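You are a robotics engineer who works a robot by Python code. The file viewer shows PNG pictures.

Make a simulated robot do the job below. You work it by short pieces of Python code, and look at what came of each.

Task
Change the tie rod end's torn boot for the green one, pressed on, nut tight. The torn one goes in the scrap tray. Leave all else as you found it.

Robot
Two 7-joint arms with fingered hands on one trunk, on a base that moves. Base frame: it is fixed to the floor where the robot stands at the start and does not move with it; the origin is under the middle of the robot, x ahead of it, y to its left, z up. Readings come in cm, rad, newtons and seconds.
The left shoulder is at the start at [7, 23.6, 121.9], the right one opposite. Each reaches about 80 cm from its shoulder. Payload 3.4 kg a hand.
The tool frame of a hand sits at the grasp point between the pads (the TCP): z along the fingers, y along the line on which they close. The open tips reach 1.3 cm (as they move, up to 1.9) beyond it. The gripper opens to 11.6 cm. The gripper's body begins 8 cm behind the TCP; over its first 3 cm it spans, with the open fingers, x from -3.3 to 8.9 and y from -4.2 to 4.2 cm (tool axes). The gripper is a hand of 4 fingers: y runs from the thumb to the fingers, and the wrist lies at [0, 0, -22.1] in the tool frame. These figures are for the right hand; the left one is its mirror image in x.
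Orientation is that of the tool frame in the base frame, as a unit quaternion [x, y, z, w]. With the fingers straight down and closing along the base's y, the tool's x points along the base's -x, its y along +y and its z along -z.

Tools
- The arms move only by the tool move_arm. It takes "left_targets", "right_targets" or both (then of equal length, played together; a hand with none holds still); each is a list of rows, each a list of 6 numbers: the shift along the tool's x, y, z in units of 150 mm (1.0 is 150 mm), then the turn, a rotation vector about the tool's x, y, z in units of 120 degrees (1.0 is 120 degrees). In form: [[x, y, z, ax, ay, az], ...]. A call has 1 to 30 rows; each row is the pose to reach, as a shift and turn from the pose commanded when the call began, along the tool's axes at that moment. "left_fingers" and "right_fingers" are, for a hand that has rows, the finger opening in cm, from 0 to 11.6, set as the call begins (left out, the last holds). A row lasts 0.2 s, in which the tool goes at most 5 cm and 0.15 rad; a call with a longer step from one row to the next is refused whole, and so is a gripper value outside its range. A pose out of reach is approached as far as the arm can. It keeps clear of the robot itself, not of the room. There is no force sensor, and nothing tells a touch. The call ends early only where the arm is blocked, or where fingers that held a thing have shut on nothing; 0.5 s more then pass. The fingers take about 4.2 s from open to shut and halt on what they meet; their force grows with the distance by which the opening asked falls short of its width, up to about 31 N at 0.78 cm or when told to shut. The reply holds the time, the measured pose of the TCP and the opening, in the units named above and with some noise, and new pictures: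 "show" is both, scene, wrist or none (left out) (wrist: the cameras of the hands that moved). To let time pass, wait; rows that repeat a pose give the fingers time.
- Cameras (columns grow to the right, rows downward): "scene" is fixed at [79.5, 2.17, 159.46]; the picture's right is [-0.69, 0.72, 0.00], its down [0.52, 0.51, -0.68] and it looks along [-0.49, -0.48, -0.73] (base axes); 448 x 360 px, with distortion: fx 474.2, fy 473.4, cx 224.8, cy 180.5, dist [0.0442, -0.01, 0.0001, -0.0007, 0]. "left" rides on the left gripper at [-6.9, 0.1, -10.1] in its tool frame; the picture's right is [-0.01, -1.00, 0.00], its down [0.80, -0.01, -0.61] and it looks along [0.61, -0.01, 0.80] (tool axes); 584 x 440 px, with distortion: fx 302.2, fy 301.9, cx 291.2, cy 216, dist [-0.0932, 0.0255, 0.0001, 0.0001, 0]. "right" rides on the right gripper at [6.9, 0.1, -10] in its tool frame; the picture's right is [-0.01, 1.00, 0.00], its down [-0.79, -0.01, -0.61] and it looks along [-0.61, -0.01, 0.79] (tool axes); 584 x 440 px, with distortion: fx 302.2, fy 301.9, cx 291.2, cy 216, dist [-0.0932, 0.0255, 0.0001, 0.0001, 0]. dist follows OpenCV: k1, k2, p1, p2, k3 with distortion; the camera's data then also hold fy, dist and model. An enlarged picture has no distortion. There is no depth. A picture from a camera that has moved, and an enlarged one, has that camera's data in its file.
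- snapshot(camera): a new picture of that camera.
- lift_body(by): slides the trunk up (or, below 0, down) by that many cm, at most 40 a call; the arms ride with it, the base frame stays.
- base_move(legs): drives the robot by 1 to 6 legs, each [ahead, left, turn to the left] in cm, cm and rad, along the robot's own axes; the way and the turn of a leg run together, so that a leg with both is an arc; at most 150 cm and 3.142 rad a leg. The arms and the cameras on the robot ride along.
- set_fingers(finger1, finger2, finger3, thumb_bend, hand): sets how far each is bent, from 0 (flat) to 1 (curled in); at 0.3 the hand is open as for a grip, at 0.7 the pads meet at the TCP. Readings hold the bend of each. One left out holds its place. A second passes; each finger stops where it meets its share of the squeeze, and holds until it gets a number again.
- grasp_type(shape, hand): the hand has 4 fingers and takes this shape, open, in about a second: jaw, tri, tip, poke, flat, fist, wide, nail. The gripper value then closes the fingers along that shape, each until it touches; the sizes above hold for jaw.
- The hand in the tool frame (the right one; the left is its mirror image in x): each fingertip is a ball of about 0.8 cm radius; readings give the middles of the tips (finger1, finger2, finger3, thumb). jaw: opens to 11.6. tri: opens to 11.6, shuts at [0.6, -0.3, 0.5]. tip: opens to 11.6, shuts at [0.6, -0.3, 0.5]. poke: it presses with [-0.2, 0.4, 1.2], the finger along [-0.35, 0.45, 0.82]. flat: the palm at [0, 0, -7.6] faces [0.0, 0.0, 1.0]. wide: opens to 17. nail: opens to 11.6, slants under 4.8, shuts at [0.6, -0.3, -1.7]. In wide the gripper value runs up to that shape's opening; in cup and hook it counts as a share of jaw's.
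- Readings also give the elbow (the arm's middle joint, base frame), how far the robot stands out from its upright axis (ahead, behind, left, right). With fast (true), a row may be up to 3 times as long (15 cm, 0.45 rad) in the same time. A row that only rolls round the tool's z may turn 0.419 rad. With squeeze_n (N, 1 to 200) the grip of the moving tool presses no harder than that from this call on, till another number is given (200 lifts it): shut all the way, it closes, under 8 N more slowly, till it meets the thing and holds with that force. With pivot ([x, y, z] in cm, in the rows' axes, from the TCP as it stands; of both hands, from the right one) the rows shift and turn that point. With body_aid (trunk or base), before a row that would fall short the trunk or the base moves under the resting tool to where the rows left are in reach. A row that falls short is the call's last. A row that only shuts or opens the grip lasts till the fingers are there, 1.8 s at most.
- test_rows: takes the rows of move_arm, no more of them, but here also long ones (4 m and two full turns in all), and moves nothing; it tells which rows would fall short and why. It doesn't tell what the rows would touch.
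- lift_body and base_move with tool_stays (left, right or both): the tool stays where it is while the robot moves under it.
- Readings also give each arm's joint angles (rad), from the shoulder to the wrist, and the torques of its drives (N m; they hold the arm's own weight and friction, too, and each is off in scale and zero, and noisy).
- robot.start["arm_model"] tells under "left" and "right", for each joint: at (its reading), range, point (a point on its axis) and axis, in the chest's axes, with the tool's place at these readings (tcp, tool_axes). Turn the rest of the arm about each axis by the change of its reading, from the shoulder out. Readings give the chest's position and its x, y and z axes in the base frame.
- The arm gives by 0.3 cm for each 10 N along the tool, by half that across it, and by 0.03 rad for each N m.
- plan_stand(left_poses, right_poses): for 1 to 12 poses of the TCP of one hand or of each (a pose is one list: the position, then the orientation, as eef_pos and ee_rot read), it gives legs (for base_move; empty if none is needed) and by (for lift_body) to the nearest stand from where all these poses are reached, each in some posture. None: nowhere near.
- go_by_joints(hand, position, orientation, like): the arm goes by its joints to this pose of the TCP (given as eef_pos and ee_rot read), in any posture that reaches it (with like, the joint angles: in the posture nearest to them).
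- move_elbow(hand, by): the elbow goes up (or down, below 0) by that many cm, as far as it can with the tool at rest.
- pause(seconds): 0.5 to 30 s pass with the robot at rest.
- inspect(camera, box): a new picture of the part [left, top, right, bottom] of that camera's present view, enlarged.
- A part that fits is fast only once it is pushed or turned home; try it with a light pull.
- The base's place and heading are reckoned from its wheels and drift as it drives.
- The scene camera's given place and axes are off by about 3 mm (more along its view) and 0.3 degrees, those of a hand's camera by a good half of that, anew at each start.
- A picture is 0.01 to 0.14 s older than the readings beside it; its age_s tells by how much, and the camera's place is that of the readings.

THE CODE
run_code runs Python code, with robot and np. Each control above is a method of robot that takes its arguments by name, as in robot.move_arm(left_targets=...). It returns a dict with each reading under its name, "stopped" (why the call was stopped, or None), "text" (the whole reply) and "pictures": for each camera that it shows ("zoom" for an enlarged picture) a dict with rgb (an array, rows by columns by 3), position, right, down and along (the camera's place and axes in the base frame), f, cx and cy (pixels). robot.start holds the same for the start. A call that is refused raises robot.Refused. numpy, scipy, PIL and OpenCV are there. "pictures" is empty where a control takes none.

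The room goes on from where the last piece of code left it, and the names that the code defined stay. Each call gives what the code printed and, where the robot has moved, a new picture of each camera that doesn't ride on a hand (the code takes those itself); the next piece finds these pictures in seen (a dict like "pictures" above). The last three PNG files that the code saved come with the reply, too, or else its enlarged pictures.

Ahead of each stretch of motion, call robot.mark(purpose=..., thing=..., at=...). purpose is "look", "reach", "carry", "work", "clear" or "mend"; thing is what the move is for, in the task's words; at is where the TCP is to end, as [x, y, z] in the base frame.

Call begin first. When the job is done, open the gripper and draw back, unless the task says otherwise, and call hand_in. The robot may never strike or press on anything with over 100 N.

Request:
begin()

```text
The code runs in /workdir/runs/start0.
clock: 0.0
left_eef_pos: [43.59, -7.56, 104.92]
left_ee_rot: [0.0, 1.0, 0.001, -0.001]
left_width: 11.55
left_shape: jaw
left_bend: [0.3, 0.3, 0.3, 0.3]
left_fingertips: [[-1.9, 6.58, 0.48], [1.89, 6.56, 0.53], [1.86, -6.64, 0.53], [-1.86, -6.56, 0.54]]
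left_joint angles: [1.485, 0.002, -1.309, 1.388, -1.707, 1.812, -0.213]
left_joint torques: [12.53, -0.65, 5.13, 0.69, 0.03, 0.0, 0.02]
left_elbow: [34.07, 21.04, 120.24]
right_eef_pos: [35.16, -40.84, 115.32]
right_ee_rot: [0.0, 1.0, 0.001, 0.0]
right_width: 11.57
right_shape: jaw
right_bend: [0.3, 0.3, 0.3, 0.3]
right_fingertips: [[1.92, 6.65, 0.53], [-1.94, 6.61, 0.57], [-1.91, -6.65, 0.52], [1.92, -6.6, 0.5]]
right_joint angles: [0.332, 2.105, -0.117, 1.993, -1.011, 1.581, 1.874]
right_joint torques: [5.23, 8.19, 5.04, -3.07, 0.02, -0.01, 0.06]
right_elbow: [5.18, -47.36, 135.72]
trunk travel left (down, up): [-72.6, 21.4]
robot x, y, heading: [-0.0, -0.23, -0.001]
stands out: [53.2, 26.3, 29.2, 54.8]
chest position: [0.28, -0.21, 121.85]
chest axes: [[1.0, 0.0, -0.0022], [0.0, 1.0, 0.0017], [0.0022, -0.0017, 1.0]]
at 0 s; pictures: scene
```

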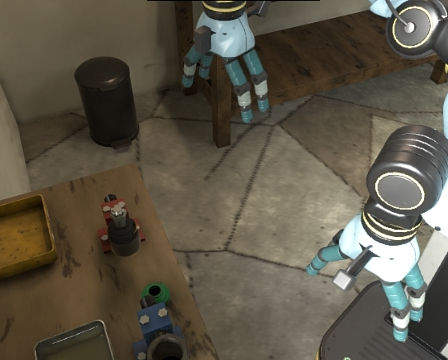

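```python
from PIL import Image
import json
def save(p,name,scale=1):
    im=Image.fromarray(np.asarray(p['rgb']).astype(np.uint8))
    if scale!=1: im=im.resize((int(im.width*scale),int(im.height*scale)),Image.LANCZOS)
    im.save(name)
print(robot.start.keys())
print(robot.start['arm_model'])
p=robot.start['pictures']['scene']
print({k:v for k,v in p.items() if k!='rgb'})
save(p,'scene.png',2)
r=robot.snapshot(camera='right'); save(r['pictures']['right'],'r.png',1.5)
r=robot.snapshot(camera='left'); save(r['pictures']['left'],'l.png',1.5)
```

```text
dict_keys(['stopped', 'text', 'clock', 'left_eef_pos', 'left_ee_rot', 'left_width', 'left_shape', 'left_bend', 'left_fingertips', 'left_joint angles', 'left_joint torques', 'left_elbow', 'right_eef_pos', 'right_ee_rot', 'right_width', 'right_shape', 'right_bend', 'right_fingertips', 'right_joint angles', 'right_joint torques', 'right_elbow', 'trunk travel left (down, up)', 'robot x, y, heading', 'stands out', 'chest position', 'chest axes', 'pictures', 'arm_model'])
{'left': {'at': [1.48528, 0.00262, -1.3083, 1.38771, -1.70711, 1.81078, -0.2131], 'range': [[-1.15192, 2.96706], [-0.40143, 2.56563], [-2.56563, 2.56563], [0.03491, 2.51327], [-2.86234, 2.86234], [-2.00713, 2.00713], [-3.00197, 3.00197]], 'point': [[6.73, 17.13, -0.01], [6.73, 23.82, -0.02], [14.9, 23.84, -0.7], [34.05, 21.12, -1.55], [38.84, 12.42, 0.42], [43.07, -7.16, 5.39], [43.09, -7.18, -0.11]], 'axis': [[0.0, -1.0, 0.0017], [0.0832, 0.0017, 0.9965], [-0.9965, -0.0024, 0.0832], [-0.0796, -0.2612, -0.962], [-0.205, 0.9487, -0.2406], [0.9773, 0.2119, 0.0028], [-0.0034, 0.0023, 1.0]], 'slides': [False, False, False, False, False, False, False], 'tcp': [43.14, -7.21, -16.76], 'tool_axes': [[-1.0, -0.0004, -0.0034], [-0.0004, 1.0, -0.0023], [0.0034, -0.0023,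 -1.0]]}, 'right': {'at': [0.33144, 2.10434, -0.11694, 1.99386, -1.01055, 1.58057, 1.87448], 'range': [[-1.15192, 2.96706], [-0.40143, 2.56563], [-2.56563, 2.56563], [0.03491, 2.51327], [-2.86234, 2.86234], [-2.00713, 2.00713], [-3.00197, 3.00197]], 'point': [[6.73, -16.71, 0.05], [6.73, -23.4, 0.07], [5.36, -30.45, 4.02], [4.95, -47.09, 13.91], [14.93, -46.5, 15.56], [34.62, -40.32, 15.81], [34.64, -40.34, 10.31]], 'axis': [[0.0, -1.0, 0.0017], [-0.9449, -0.0006, -0.3275], [-0.1666, -0.8601, 0.4821], [-0.1698, 0.5067, 0.8453], [0.9541, 0.2993, 0.0123], [-0.2993, 0.9541, -0.0034], [0.0033, -0.0026, -1.0]], 'slides': [False, False, False, False, False, False, False], 'tcp': [34.69, -40.38, -6.33], 'tool_axes': [[-1.0, -0.0003, -0.0033], [-0.0003, 1.0, -0.0026], [0.0033, -0.0026, -1.0]]}}
{'position': array([ 79.5 ,   2.17, 159.46]), 'right': array([-0.6938,  0.7201,  0.    ]), 'down': array([ 0.5247,  0.5056, -0.6848]), 'along': array([-0.4932, -0.4752, -0.7287]), 'f': 474.2, 'cx': 224.8, 'cy': 180.5, 'fy': 473.4, 'dist': array([ 0.0442, -0.01  ,  0.0001, -0.0007,  0.    ]), 'model': 'radial', 'age_s': 0.071}
at 0 s; pictures: scene.png, r.png, l.png
```

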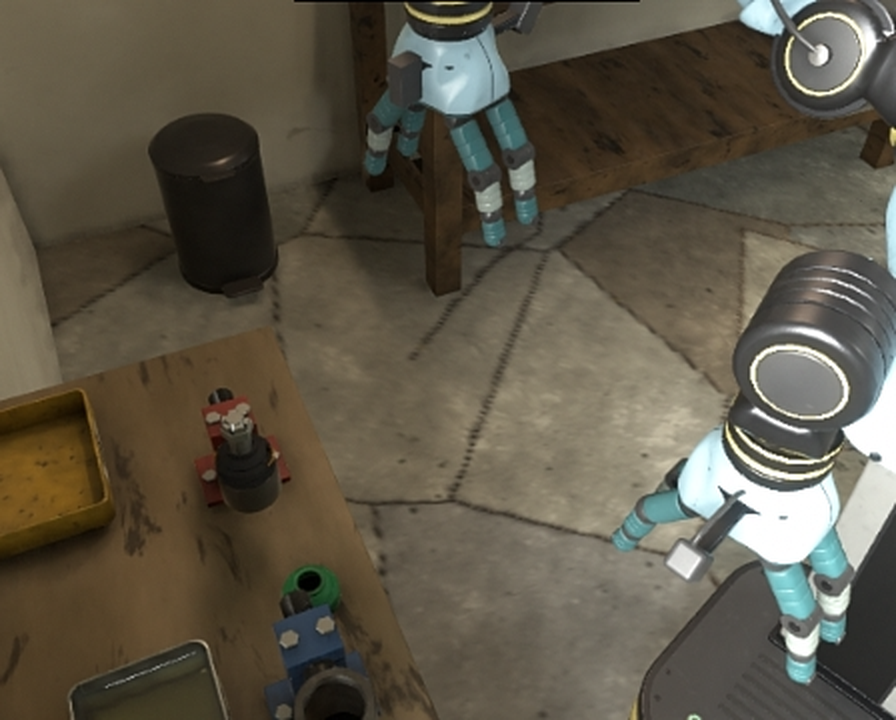

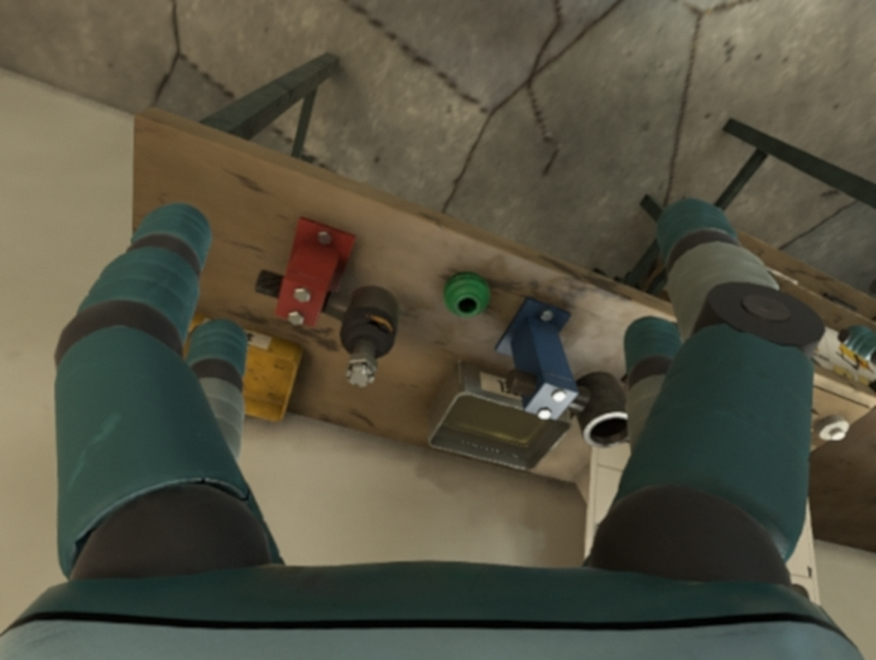

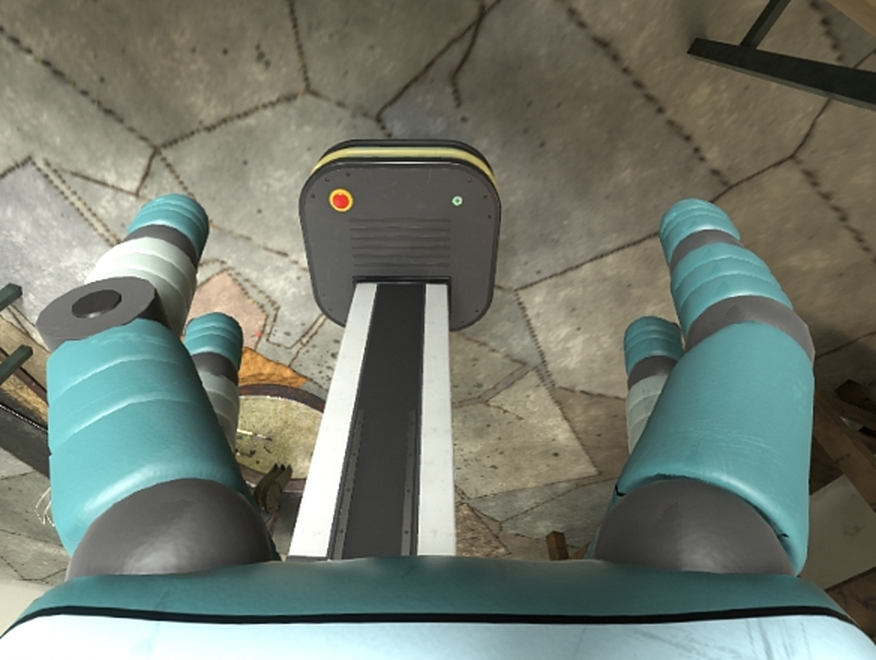

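```python
Z={}
def zoom(cam,box,name,scale=1):
    r=robot.inspect(camera=cam,box=box); p=r['pictures']['zoom']; save(p,name+'.png',scale); Z[name]=p
    print(name,p['rgb'].shape,{k:(np.round(v,3) if k not in('model',) else v) for k,v in p.items() if k!='rgb'})
    return p
zoom('scene',[85,185,165,265],'s_tie',2)
zoom('right',[160,130,300,270],'r_tie',2)
zoom('right',[270,160,440,330],'r_oth',2)
```

```text
s_tie (358, 448, 3) {'position': array([ 79.5 ,   2.17, 159.46]), 'right': array([-0.694,  0.72 ,  0.   ]), 'down': array([ 0.525,  0.506, -0.685]), 'along': array([-0.493, -0.475, -0.729]), 'f': np.float64(2125.1), 'cx': np.float64(669.4), 'cy': np.float64(-20.2), 'age_s': np.float64(0.071)}
r_tie (443, 584, 3) {'position': array([ 28.39, -40.88, 125.34]), 'right': array([0.01 , 1.   , 0.001]), 'down': array([ 0.796, -0.009,  0.606]), 'along': array([ 0.606, -0.005, -0.796]), 'f': np.float64(933.6), 'cx': np.float64(485.9), 'cy': np.float64(272.4), 'age_s': np.float64(0.079)}
r_oth (443, 584, 3) {'position': array([ 28.39, -40.88, 125.34]), 'right': array([0.01 , 1.   , 0.001]), 'down': array([ 0.796, -0.009,  0.606]), 'along': array([ 0.606, -0.005, -0.796]), 'f': np.float64(762.4), 'cx': np.float64(124.8), 'cy': np.float64(144.9), 'age_s': np.float64(0.079)}
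at 0 s; pictures: s_tie.png, r_tie.png, r_oth.png
```

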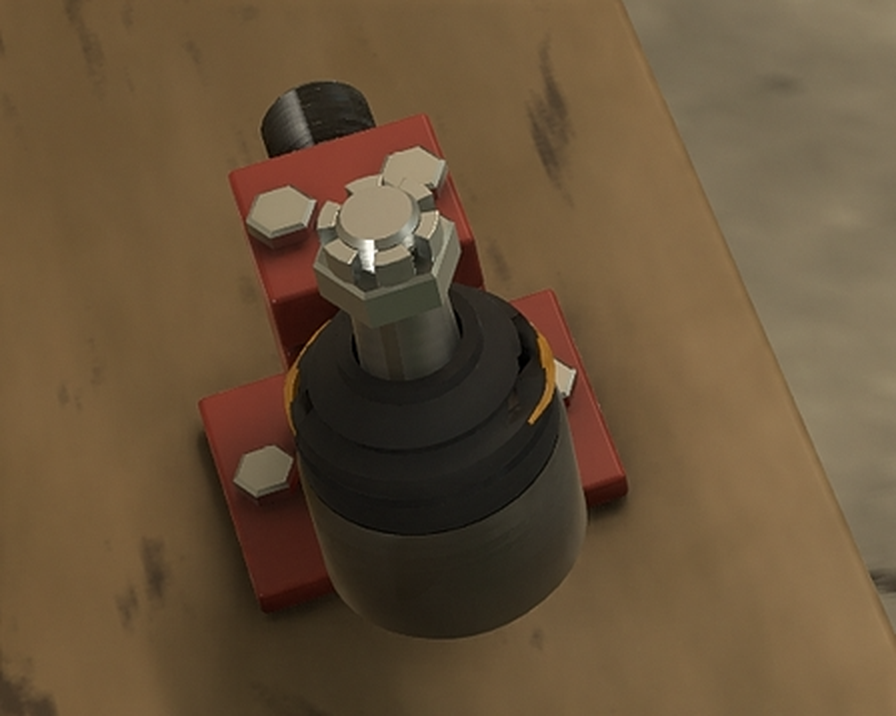

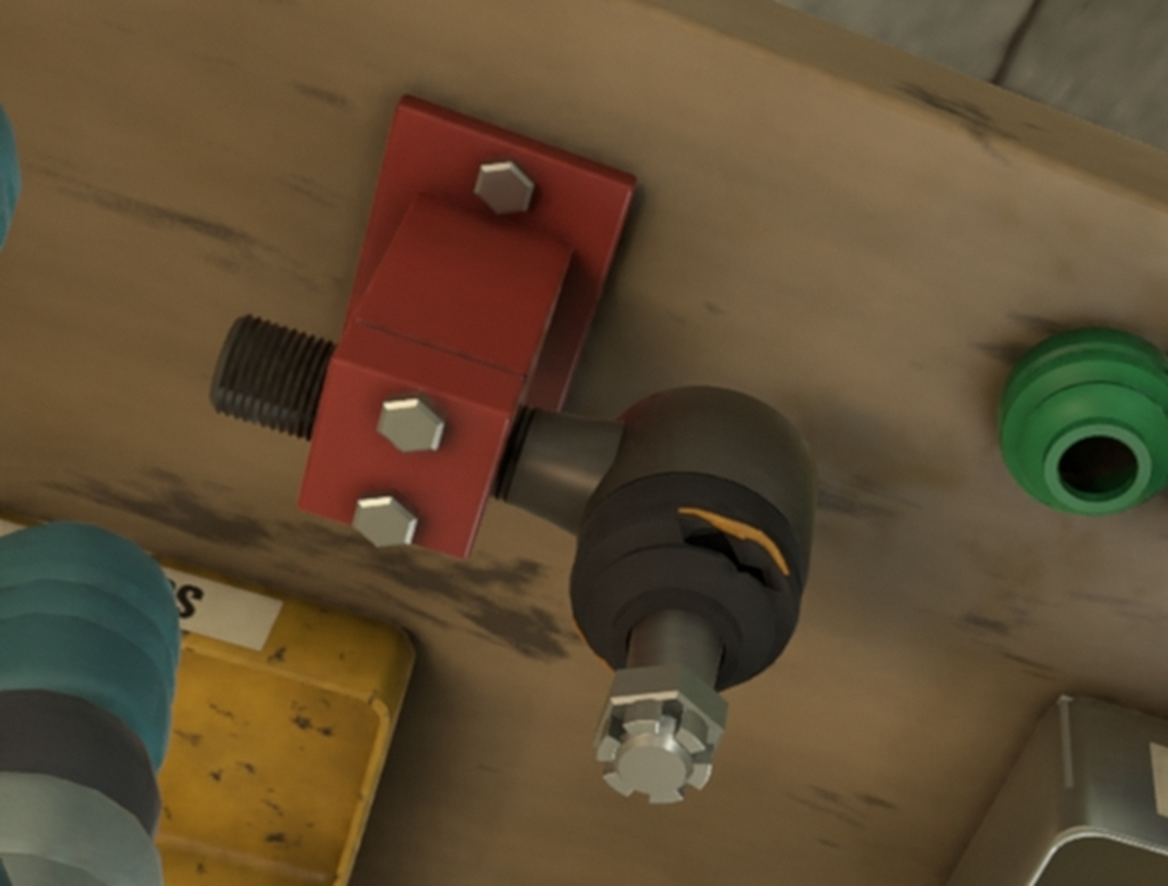

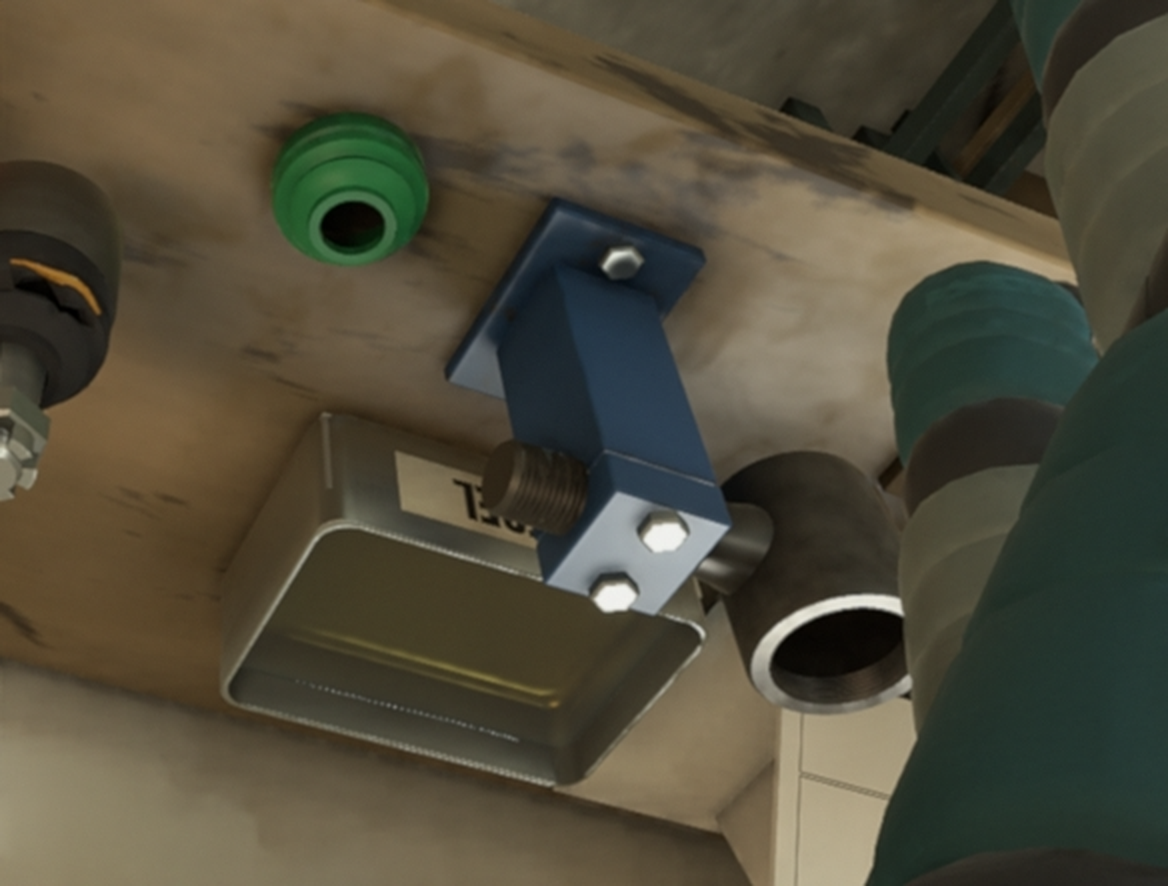

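```python
zoom('right',[110,190,220,290],'r_tray',1.5)
zoom('scene',[0,180,100,290],'s_tray',2)
zoom('right',[470,160,584,340],'r_far',1.5)
```

```text
r_tray (443, 584, 3) {'position': array([ 28.39, -40.88, 125.34]), 'right': array([0.01 , 1.   , 0.001]), 'down': array([ 0.796, -0.009,  0.606]), 'along': array([ 0.606, -0.005, -0.796]), 'f': np.float64(1289.1), 'cx': np.float64(846.0), 'cy': np.float64(114.6), 'age_s': np.float64(0.079)}
s_tray (358, 448, 3) {'position': array([ 79.5 ,   2.17, 159.46]), 'right': array([-0.694,  0.72 ,  0.   ]), 'down': array([ 0.525,  0.506, -0.685]), 'along': array([-0.493, -0.475, -0.729]), 'f': np.float64(1551.5), 'cx': np.float64(734.0), 'cy': np.float64(1.5), 'age_s': np.float64(0.071)}
r_far (443, 584, 3) {'position': array([ 28.39, -40.88, 125.34]), 'right': array([0.01 , 1.   , 0.001]), 'down': array([ 0.796, -0.009,  0.606]), 'along': array([ 0.606, -0.005, -0.796]), 'f': np.float64(686.0), 'cx': np.float64(-156.8), 'cy': np.float64(137.2), 'age_s': np.float64(0.079)}
at 0 s; pictures: r_tray.png, s_tray.png, r_far.png
```

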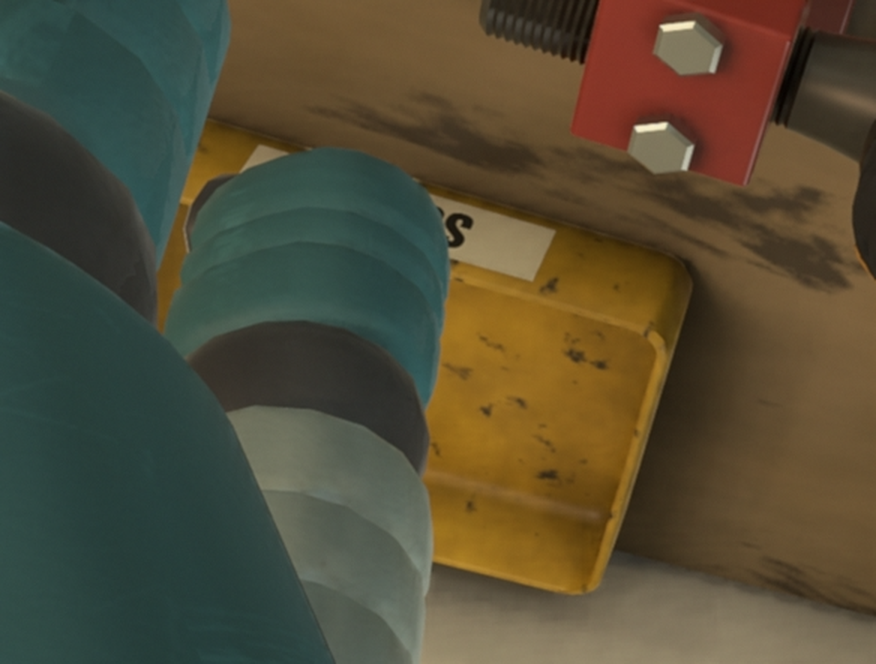

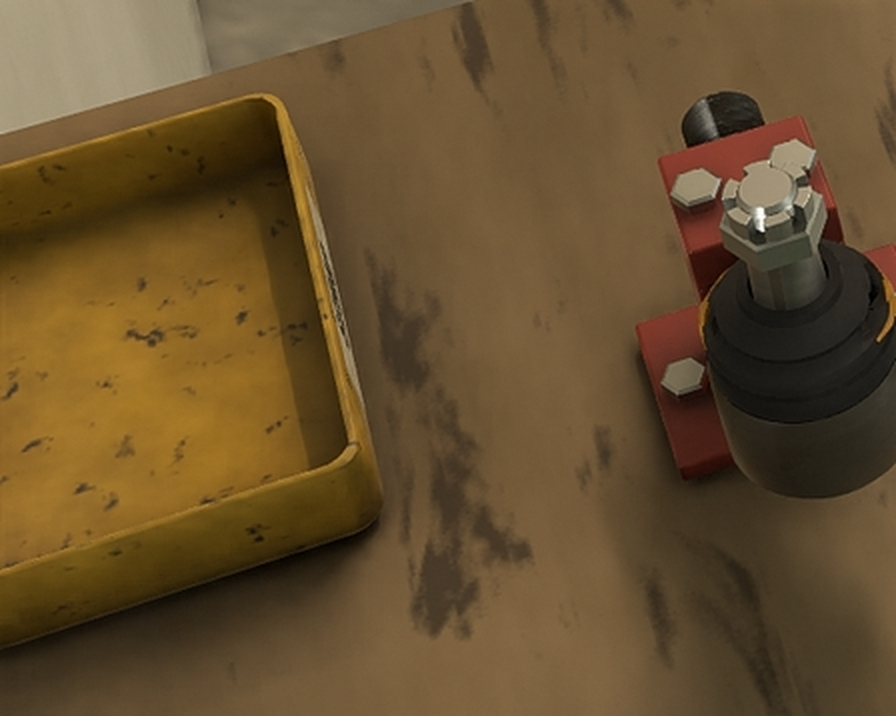

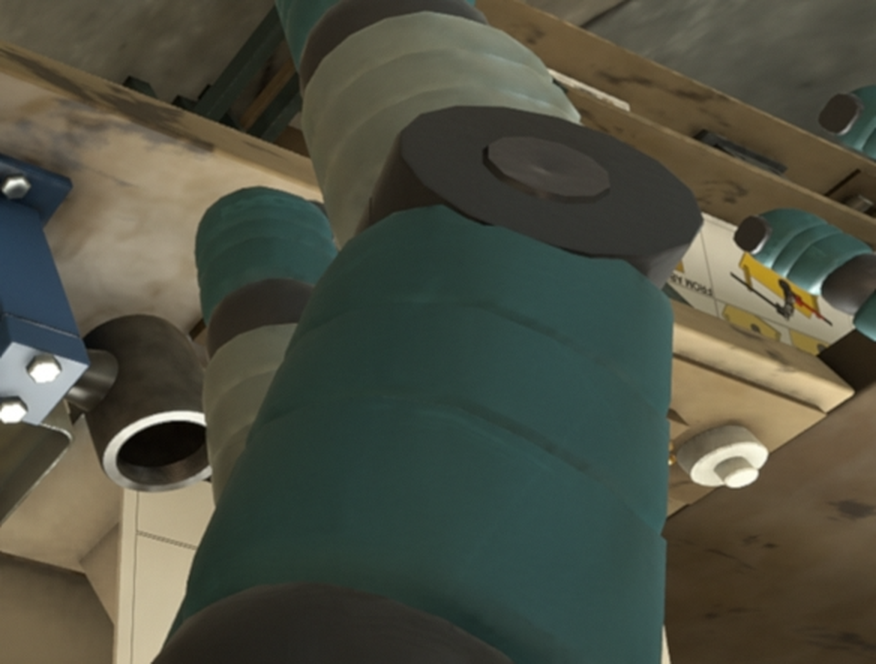

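```python
zoom('right',[210,185,280,265],'r_nut',2)
zoom('scene',[125,265,190,325],'s_green',2)
zoom('right',[280,170,345,225],'r_green',2)
```

```text
r_nut (443, 584, 3) {'position': array([ 28.39, -40.88, 125.34]), 'right': array([0.01 , 1.   , 0.001]), 'down': array([ 0.796, -0.009,  0.606]), 'along': array([ 0.606, -0.005, -0.796]), 'f': np.float64(1656.8), 'cx': np.float64(547.2), 'cy': np.float64(171.4), 'age_s': np.float64(0.079)}
s_green (358, 448, 3) {'position': array([ 79.5 ,   2.17, 159.46]), 'right': array([-0.694,  0.72 ,  0.   ]), 'down': array([ 0.525,  0.506, -0.685]), 'along': array([-0.493, -0.475, -0.729]), 'f': np.float64(2843.0), 'cx': np.float64(625.7), 'cy': np.float64(-505.5), 'age_s': np.float64(0.071)}
r_green (443, 584, 3) {'position': array([ 28.39, -40.88, 125.34]), 'right': array([0.01 , 1.   , 0.001]), 'down': array([ 0.796, -0.009,  0.606]), 'along': array([ 0.606, -0.005, -0.796]), 'f': np.float64(2419.3), 'cx': np.float64(120.4), 'cy': np.float64(370.2), 'age_s': np.float64(0.079)}
at 0 s; pictures: r_nut.png, s_green.png, r_green.png
```

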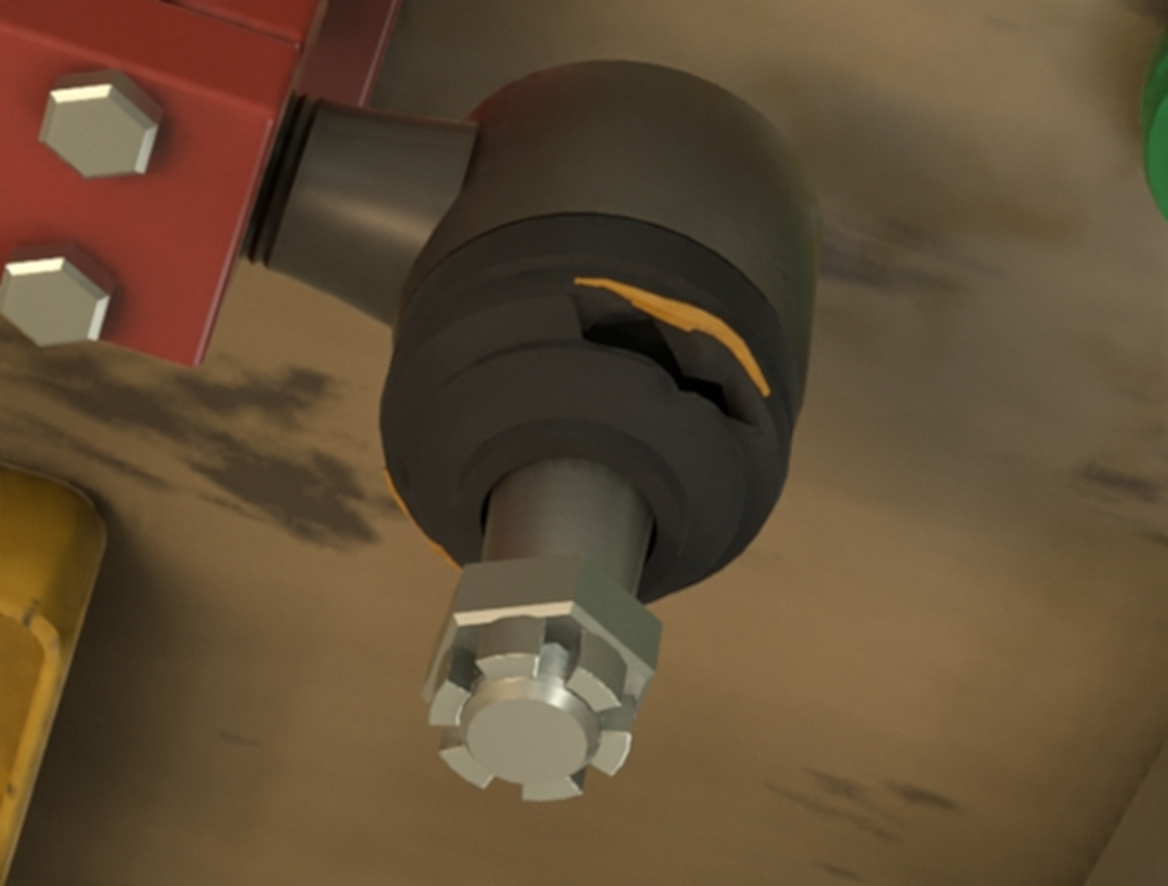

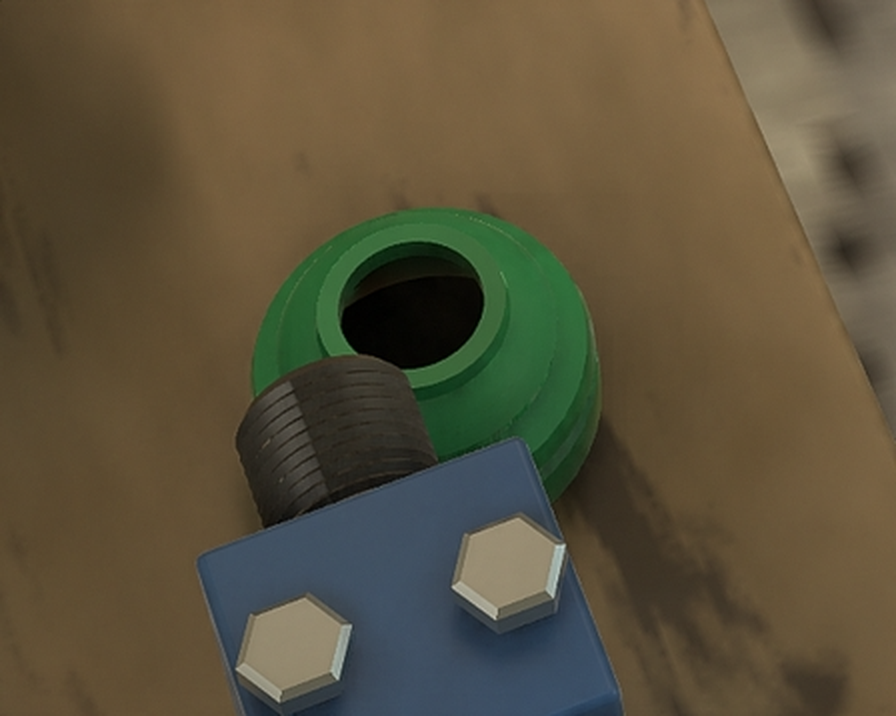

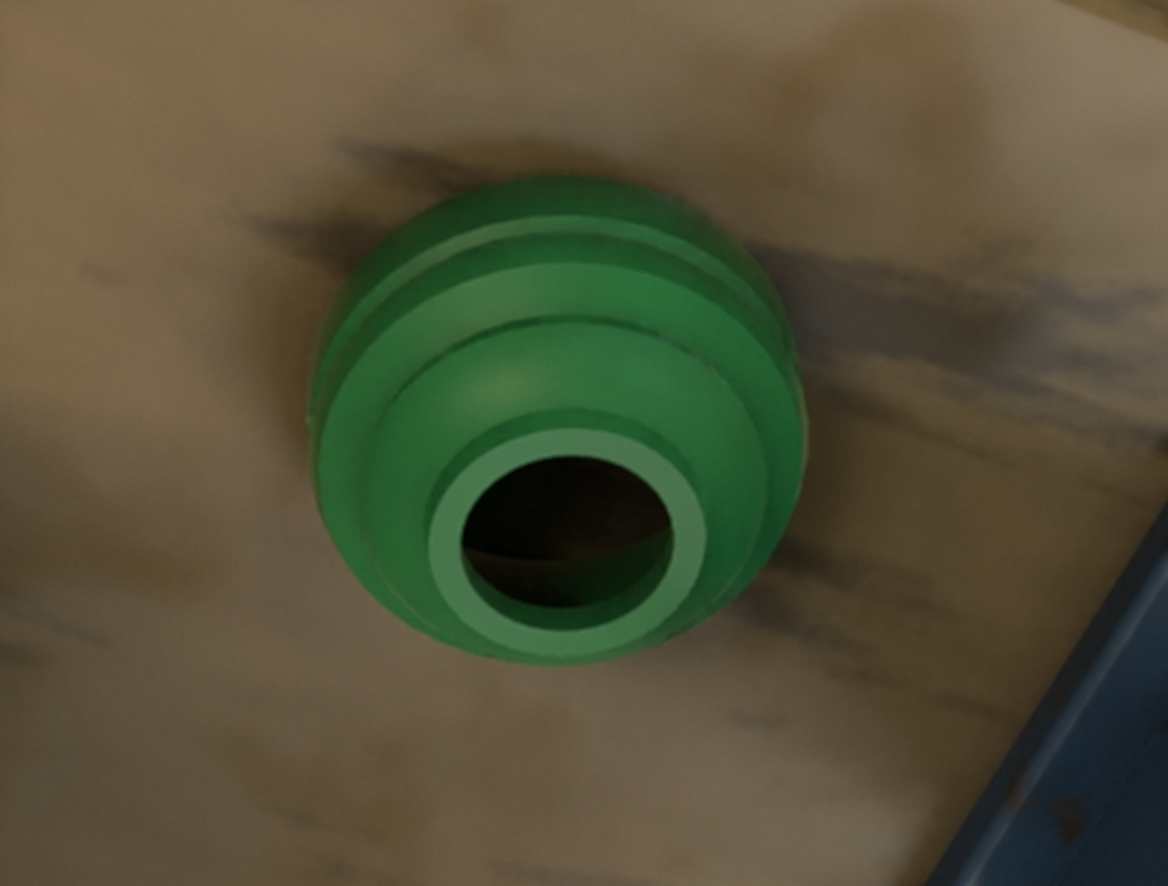

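```python
import cv2
from scipy.spatial.transform import Rotation as Rot
np.set_printoptions(precision=3,suppress=True,linewidth=150)
def ray(p,u,v,s=1):
    u=(u+0.5)/s-0.5; v=(v+0.5)/s-0.5
    if 'dist' in p:
        K=np.array([[p['f'],0,p['cx']],[0,p.get('fy',p['f']),p['cy']],[0,0,1]])
        x,y=cv2.undistortPoints(np.array([[[u,v]]],float),K,np.array(p['dist'],float))[0,0]
    else:
        x=(u-p['cx'])/p['f']; y=(v-p['cy'])/p['f']
    d=x*np.array(p['right'])+y*np.array(p['down'])+np.array(p['along'])
    return np.array(p['position'],float),d/np.linalg.norm(d)
def proj(p,X,s=1):
    X=np.atleast_2d(X)-np.array(p['position'])
    M=np.linalg.inv(np.array([p['right'],p['down'],p['along']]).T)
    c=X@M.T
    x=c[:,0]/c[:,2]; y=c[:,1]/c[:,2]
    if 'dist' in p:
        k1,k2,p1,p2,k3=p['dist']; r2=x*x+y*y; g=1+k1*r2+k2*r2**2+k3*r2**3
        x,y=x*g+2*p1*x*y+p2*(r2+2*x*x), y*g+p1*(r2+2*y*y)+2*p2*x*y
    u=p['f']*x+p['cx']; v=p.get('fy',p['f'])*y+p['cy']
    return np.c_[(u+0.5)*s-0.5,(v+0.5)*s-0.5]
def tri(*rays):
    A=np.zeros((3,3)); b=np.zeros(3)
    for o,d in rays:
        M=np.eye(3)-np.outer(d,d); A+=M; b+=M@o
    X=np.linalg.solve(A,b)
    return X,[round(float(np.linalg.norm(np.cross(X-o,d))),3) for o,d in rays]
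def onz(r,z):
    o,d=r; return o+d*(z-o[2])/d[2]
T=lambda a,ua,b,ub,sa=2,sb=2: tri(ray(Z[a],*ua,sa),ray(Z[b],*ub,sb))
print('stud top',T('s_tie',(377,213),'r_nut',(527,741)))
print('bolt near',T('s_tie',(414,168),'r_tie',(410,426)))
print('bolt far',T('s_tie',(280,210),'r_tie',(384,522)))
print('green top',T('s_green',(412,305),'r_green',(567,543)))
print('plate corner near-left',T('s_tie',(627,478),'r_tie',(635,183)))
print('plate corner near-right',T('s_tie',(553,290),'r_tie',(401,103)))
print('block top corners',T('s_tie',(231,175),'r_tie',(300,506)),T('s_tie',(427,115),'r_tie',(335,360)),T('s_tie',(273,303),'r_tie',(466,557)))
print('blue bolt near',T('s_green',(510,562),'r_oth',(663,533)))
print('blue bolt far',T('s_green',(294,644),'r_oth',(614,594)))
print('tray corner',T('s_tray',(352,447),'r_tie',(374,703)))
```

```text
stud top (array([ 54.993, -47.333,  97.483]), [0.431, 0.431])
bolt near (array([ 51.001, -53.139,  90.709]), [0.444, 0.444])
bolt far (array([ 53.654, -54.26 ,  90.684]), [0.436, 0.436])
green top (array([ 56.835, -37.496,  84.349]), [0.34, 0.34])
plate corner near-left (array([ 49.642, -49.36 ,  81.719]), [0.362, 0.362])
plate corner near-right (array([ 47.374, -54.841,  81.77 ]), [0.401, 0.401])
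block top corners (array([ 53.573, -56.309,  90.12 ]), [0.462, 0.462]) (array([ 49.629, -54.638,  90.125]), [0.466, 0.466]) (array([ 55.086, -52.734,  90.158]), [0.441, 0.441])
blue bolt near (array([ 61.241, -28.777,  93.887]), [0.304, 0.304])
blue bolt far (array([ 63.839, -29.87 ,  93.92 ]), [0.314, 0.314])
tray corner (array([ 64.367, -58.111,  84.929]), [0.474, 0.474])
at 0 s; pictures: none, as the robot has not moved
```

```python
R0=robot.snapshot(camera='right'); pr=R0['pictures']['right']; Z['r0']=pr
ps=robot.start['pictures']['scene']; Z['s0']=ps
pl=robot.snapshot(camera='left')['pictures']['left']; Z['l0']=pl
print({k:v for k,v in R0.items() if k not in('pictures',)})
print('feet',[onz(ray(pr,*u,1.5),0) for u in [(335,58),(645,197),(728,120),(300,150),(870,185)]])
print('edge r',[onz(ray(pr,*u,1.5),81.1) for u in [(135,116),(400,208),(620,293)]])
print('back r',[onz(ray(pr,*u,1.5),81.1) for u in [(290,413),(420,443),(575,484)]])
print('edge s',[onz(ray(ps,*u,2),81.1) for u in [(272,328),(437,718),(0,400)]])
print('tray rim',[onz(ray(Z['s_tray'],*u,2),84.9) for u in [(352,447),(272,97),(0,166),(0,573)]],onz(ray(Z['r_tray'],592,590,1.5),84.9))
print('base',[onz(ray(pl,*u,1.5),25) for u in [(305,190),(497,195),(400,160),(330,325)]])
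print('bin',onz(ray(ps,240,295,2),0),'other bench leg',onz(ray(ps,443,293,2),0))
print('blue stub end',T('s_green',(318,400),'r_oth',(503,480)))
print(pr['position'],pr['right'],pr['down'],pr['along'])
```

```text
{'stopped': None, 'text': 'taken', 'taken': ''}
feet [array([ 41.145, -66.   ,   0.   ]), array([77.625, 19.609,  0.   ]), array([55.484, 37.299,  0.   ]), array([ 63.496, -78.583,   0.   ]), array([72.679, 88.627,  0.   ])]
edge r [array([ 36.965, -69.517,  81.1  ]), array([ 46.942, -44.85 ,  81.1  ]), array([ 57.658, -19.488,  81.1  ])]
back r [array([ 78.186, -62.874,  81.1  ]), array([ 85.131, -44.05 ,  81.1  ]), array([ 96.988, -17.749,  81.1  ])]
edge s [array([ 37.045, -67.682,  81.1  ]), array([ 56.637, -21.363,  81.1  ]), array([ 64.353, -80.009,  81.1  ])]
tray rim [array([ 64.295, -57.548,  84.9  ]), array([ 58.618, -71.226,  84.9  ]), array([ 66.103, -74.823,  84.9  ]), array([ 73.517, -60.942,  84.9  ])] [ 75.467 -62.62   84.9  ]
base [array([16.38 , 19.426, 25.   ]), array([ 15.51 , -20.263,  25.   ]), array([22.563, -0.464, 25.   ]), array([-18.797,  18.753,  25.   ])]
bin [  -8.74  -154.707    0.   ] other bench leg [ -43.99  -119.253    0.   ]
blue stub end (array([ 60.908, -33.272,  91.965]), [0.292, 0.292])
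[ 28.39 -40.88 125.34] [0.01  1.    0.001] [ 0.796 -0.009  0.606] [ 0.606 -0.005 -0.796]
at 0 s; pictures: none, as the robot has not moved
```

```python
print('blue housing top',tri(ray(Z['r_oth'],838,655,2),ray(ps,335,703,2)))
AM=robot.start['arm_model']
def fk(side,q,chest=(0,0,121.85),axes=np.eye(3),full=False):
    m=AM[side]; R=np.eye(3); t=np.zeros(3); pts=[];axs=[]
    for i in range(7):
        a=np.array(m['axis'][i]); a=a/np.linalg.norm(a); p=np.array(m['point'][i])
        pts.append(R@p+t); axs.append(R@a)
        Ri=Rot.from_rotvec(a*(q[i]-m['at'][i])).as_matrix()
        t=t+R@(p-Ri@p); R=R@Ri
    C=np.array(axes).T
    P=C@(R@np.array(m['tcp'])+t)+chest; Rt=C@R@np.array(m['tool_axes']).T
    if full: return P,Rt,np.array(pts)@C.T+chest,np.array(axs)@C.T
    return P,Rt
from scipy.optimize import least_squares
def ik(side,P,Rt,q0,**k):
    lo,hi=np.array(AM[side]['range']).T
    def f(q):
        p,r=fk(side,q,**k); return np.r_[p-P,30*Rot.from_matrix(r@Rt.T).as_rotvec(),0.05*(q-q0)]
    s=least_squares(f,np.clip(q0,lo+1e-3,hi-1e-3),bounds=(lo,hi)); return s.x,np.linalg.norm(s.fun[:6])
RD=np.diag([-1.,1,-1])
def Rz(a): return Rot.from_rotvec([0,0,a]).as_matrix()
def down(yaw): return Rz(yaw)@RD
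H=-0.393; A_=np.array([np.cos(H),np.sin(H),0]); L_=np.array([-np.sin(H),np.cos(H),0]); UP=np.array([0,0,1.])
def bench(a,l,z): return a*A_+l*L_+z*UP
def alz(P): return np.array([P@A_,P@L_,P[2]])
ch=dict(chest=bench(27.3,-18,121.85),axes=Rz(H).T)
S0=robot.start
for side,P in [('left',[55,-47.3,96.5]),('right',[55,-47.3,92]),('right',[55,-47.3,101]),('right',[56.8,-37.5,83]),('right',[66,-66.5,83.5])]:
    q,e=ik(side,np.array(P),down(H),np.array(S0[side+'_joint angles']),**ch); print(side,P,q,round(e,2),alz(fk(side,q,full=True,**ch)[2][3]))
print(robot.plan_stand(left_poses=[[55,-47.3,96.5,0,1,0,0]],right_poses=[[55,-47.3,92,0,1,0,0],[66,-66.5,83.5,0,1,0,0],[56.8,-37.5,83,0,1,0,0]])['text'])
```

```text
blue housing top (array([ 65.073, -23.194,  95.312]), [0.325, 0.325])
left [55, -47.3, 96.5] [ 1.333  0.133 -1.42   1.558 -1.808  1.686 -0.177] 0.0 [ 60.852   6.628 115.834]
right [55, -47.3, 92] [-1.152  2.566  0.944  2.04  -1.418  0.974  2.888] 5.97 [ 56.807 -54.333 130.296]
right [55, -47.3, 101] [-1.152  2.566  1.186  1.975 -1.302  1.243  2.866] 3.34 [ 56.726 -54.05  130.922]
right [56.8, -37.5, 83] [-1.152  2.566  0.829  2.153 -1.542  0.724  3.002] 16.56 [ 56.808 -54.508 130.017]
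right [66, -66.5, 83.5] [-1.152  2.566  0.592  1.59  -1.15   0.719  2.26 ] 10.46 [ 56.733 -54.939 129.502]
legs: [[22.5, -37.5, 0.0]]
by: 0.0
at 0 s; pictures: scene
```

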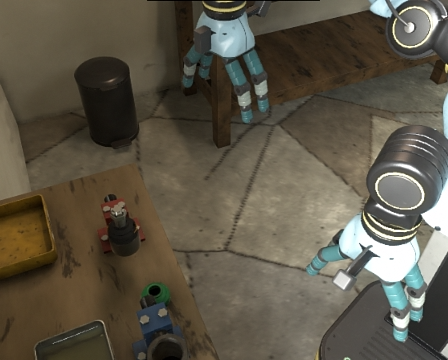

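```python
qn=np.array([1.0,0.5,-1.1,1.7,-1.6,1.4,2.0])
for side,P,yaw in [('right',bench(60,-42,106),0.8),('right',[55,-47.3,92],0.8),('right',[55,-47.3,101],0.8),('right',[56.8,-37.5,83],0.8),('right',[56.8,-37.5,101],0.8),('right',[66,-66.5,83.5],0.8)]:
    q,e=ik(side,np.array(P),down(H+yaw),qn,**ch); print(side,P,q,round(e,2),alz(fk(side,q,full=True,**ch)[2][3]))
    print('  cam dir',alz(down(H+yaw)[:,0]))
```

```text
right [ 39.341 -61.776 106.   ] [ 1.159  1.256 -0.897  2.387 -1.448  1.852  1.877] 0.0 [ 44.446 -66.715 119.378]
  cam dir [-0.697 -0.717  0.   ]
right [55, -47.3, 92] [ 1.16   0.458 -1.365  1.802 -1.922  1.666  2.06 ] 0.0 [ 57.902 -50.996 112.237]
  cam dir [-0.697 -0.717  0.   ]
right [55, -47.3, 101] [ 1.309  0.443 -1.256  1.837 -1.749  1.82   2.105] 0.0 [ 59.249 -50.686 116.141]
  cam dir [-0.697 -0.717  0.   ]
right [56.8, -37.5, 83] [ 1.059  0.121 -1.527  1.476 -2.073  1.502  2.131] 0.0 [ 58.074 -41.889 108.602]
  cam dir [-0.697 -0.717  0.   ]
right [56.8, -37.5, 101] [ 1.358  0.128 -1.325  1.647 -1.768  1.798  2.24 ] 0.0 [ 61.034 -42.152 116.839]
  cam dir [-0.697 -0.717  0.   ]
right [66, -66.5, 83.5] [ 1.181  0.332 -1.365  0.829 -1.89   1.378  1.261] 0.0 [ 59.022 -47.686 112.35 ]
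  cam dir [-0.697 -0.717  0.   ]
at 0 s; pictures: none, as the robot has not moved
```

```python
tgt=bench(27,-18,0)-np.array([0,-0.23,0])
v=Rz(-H/2)@tgt/(np.sin(H/2)/(H/2)); print(v)
robot.mark(purpose='reach',thing='nut',at=[float(x) for x in np.round(bench(70.6,-25.3,104.9),1)])
r=robot.base_move(legs=[[float(v[0]),float(v[1]),H]])
print(r['text']); last=r
p=robot.snapshot(camera='left')['pictures']['left']; Z['l1']=p; save(p,'l.png',1.5)
p=robot.snapshot(camera='right')['pictures']['right']; Z['r1']=p; save(p,'r.png',1.5)
```

```text
[ 23.069 -22.846   0.   ]
clock: 2.6
left_eef_pos: [56.07, -49.65, 104.96]
left_ee_rot: [0.19, 0.982, 0.002, -0.001]
left_width: 11.55
left_shape: jaw
left_bend: [0.3, 0.3, 0.3, 0.3]
left_fingertips: [[-1.9, 6.58, 0.48], [1.89, 6.56, 0.53], [1.86, -6.64, 0.53], [-1.86, -6.56, 0.54]]
left_joint angles: [1.487, 0.0, -1.309, 1.384, -1.707, 1.812, -0.213]
left_joint torques: [12.41, -0.26, 5.72, 1.37, 0.08, 0.02, 0.03]
left_elbow: [58.31, -19.71, 120.54]
right_eef_pos: [36.03, -77.31, 115.15]
right_ee_rot: [0.19, 0.982, 0.002, -0.001]
right_width: 11.57
right_shape: jaw
right_bend: [0.3, 0.3, 0.3, 0.3]
right_fingertips: [[1.92, 6.65, 0.53], [-1.94, 6.61, 0.57], [-1.91, -6.65, 0.52], [1.92, -6.6, 0.5]]
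right_joint angles: [0.328, 2.103, -0.115, 1.991, -1.009, 1.581, 1.874]
right_joint torques: [5.6, 8.9, 5.13, -2.7, 0.08, 0.03, 0.11]
right_elbow: [5.52, -71.87, 135.54]
trunk travel left (down, up): [-72.6, 21.4]
robot x, y, heading: [18.72, -25.9, -0.384]
stands out: [53.3, 26.3, 29.1, 55.0]
chest position: [18.77, -26.51, 121.93]
chest axes: [[0.9269, -0.3752, -0.003], [0.3752, 0.9269, 0.0029], [0.0017, -0.0038, 1.0]]
at 3 s; pictures: scene, l.png, r.png
```

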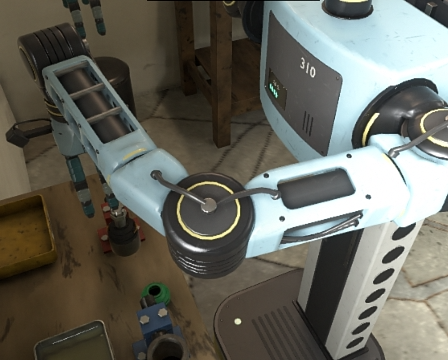

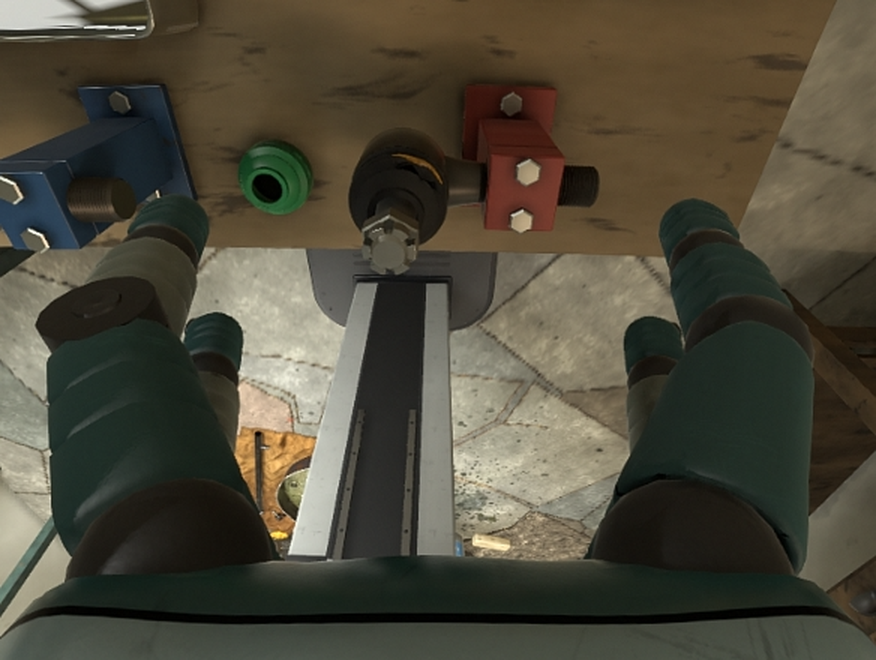

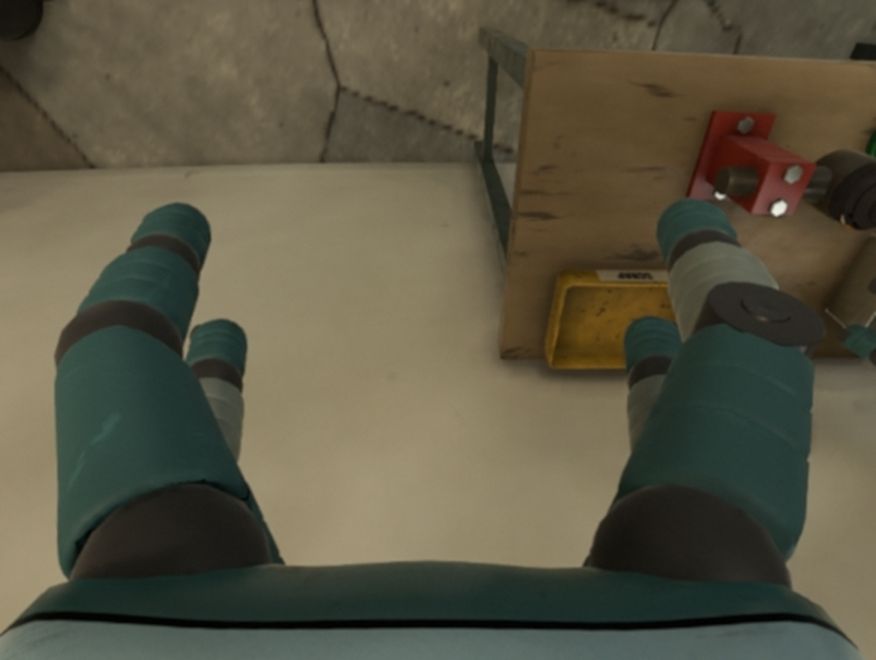

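```python
zoom('left',[215,80,325,195],'l1_nut',2)
zoom('left',[150,40,410,200],'l1_all',2)
zoom('right',[350,60,584,260],'r1_all',2)
```

```text
l1_nut (443, 584, 3) {'position': array([ 62.78, -52.41, 115.07]), 'right': array([-0.366, -0.93 , -0.004]), 'down': array([-0.739,  0.289,  0.608]), 'along': array([-0.565,  0.226, -0.794]), 'f': np.float64(1130.1), 'cx': np.float64(373.3), 'cy': np.float64(521.5), 'age_s': np.float64(0.084)}
l1_all (443, 584, 3) {'position': array([ 62.78, -52.41, 115.07]), 'right': array([-0.366, -0.93 , -0.004]), 'down': array([-0.739,  0.289,  0.608]), 'along': array([-0.565,  0.226, -0.794]), 'f': np.float64(647.9), 'cx': np.float64(318.0), 'cy': np.float64(436.9), 'age_s': np.float64(0.084)}
r1_all (443, 584, 3) {'position': array([ 29.81, -74.77, 125.27]), 'right': array([0.382, 0.924, 0.003]), 'down': array([ 0.736, -0.306,  0.603]), 'along': array([ 0.559, -0.228, -0.797]), 'f': np.float64(615.6), 'cx': np.float64(-80.8), 'cy': np.float64(346.1), 'age_s': np.float64(0.087)}
at 3 s; pictures: l1_nut.png, l1_all.png, r1_all.png
```

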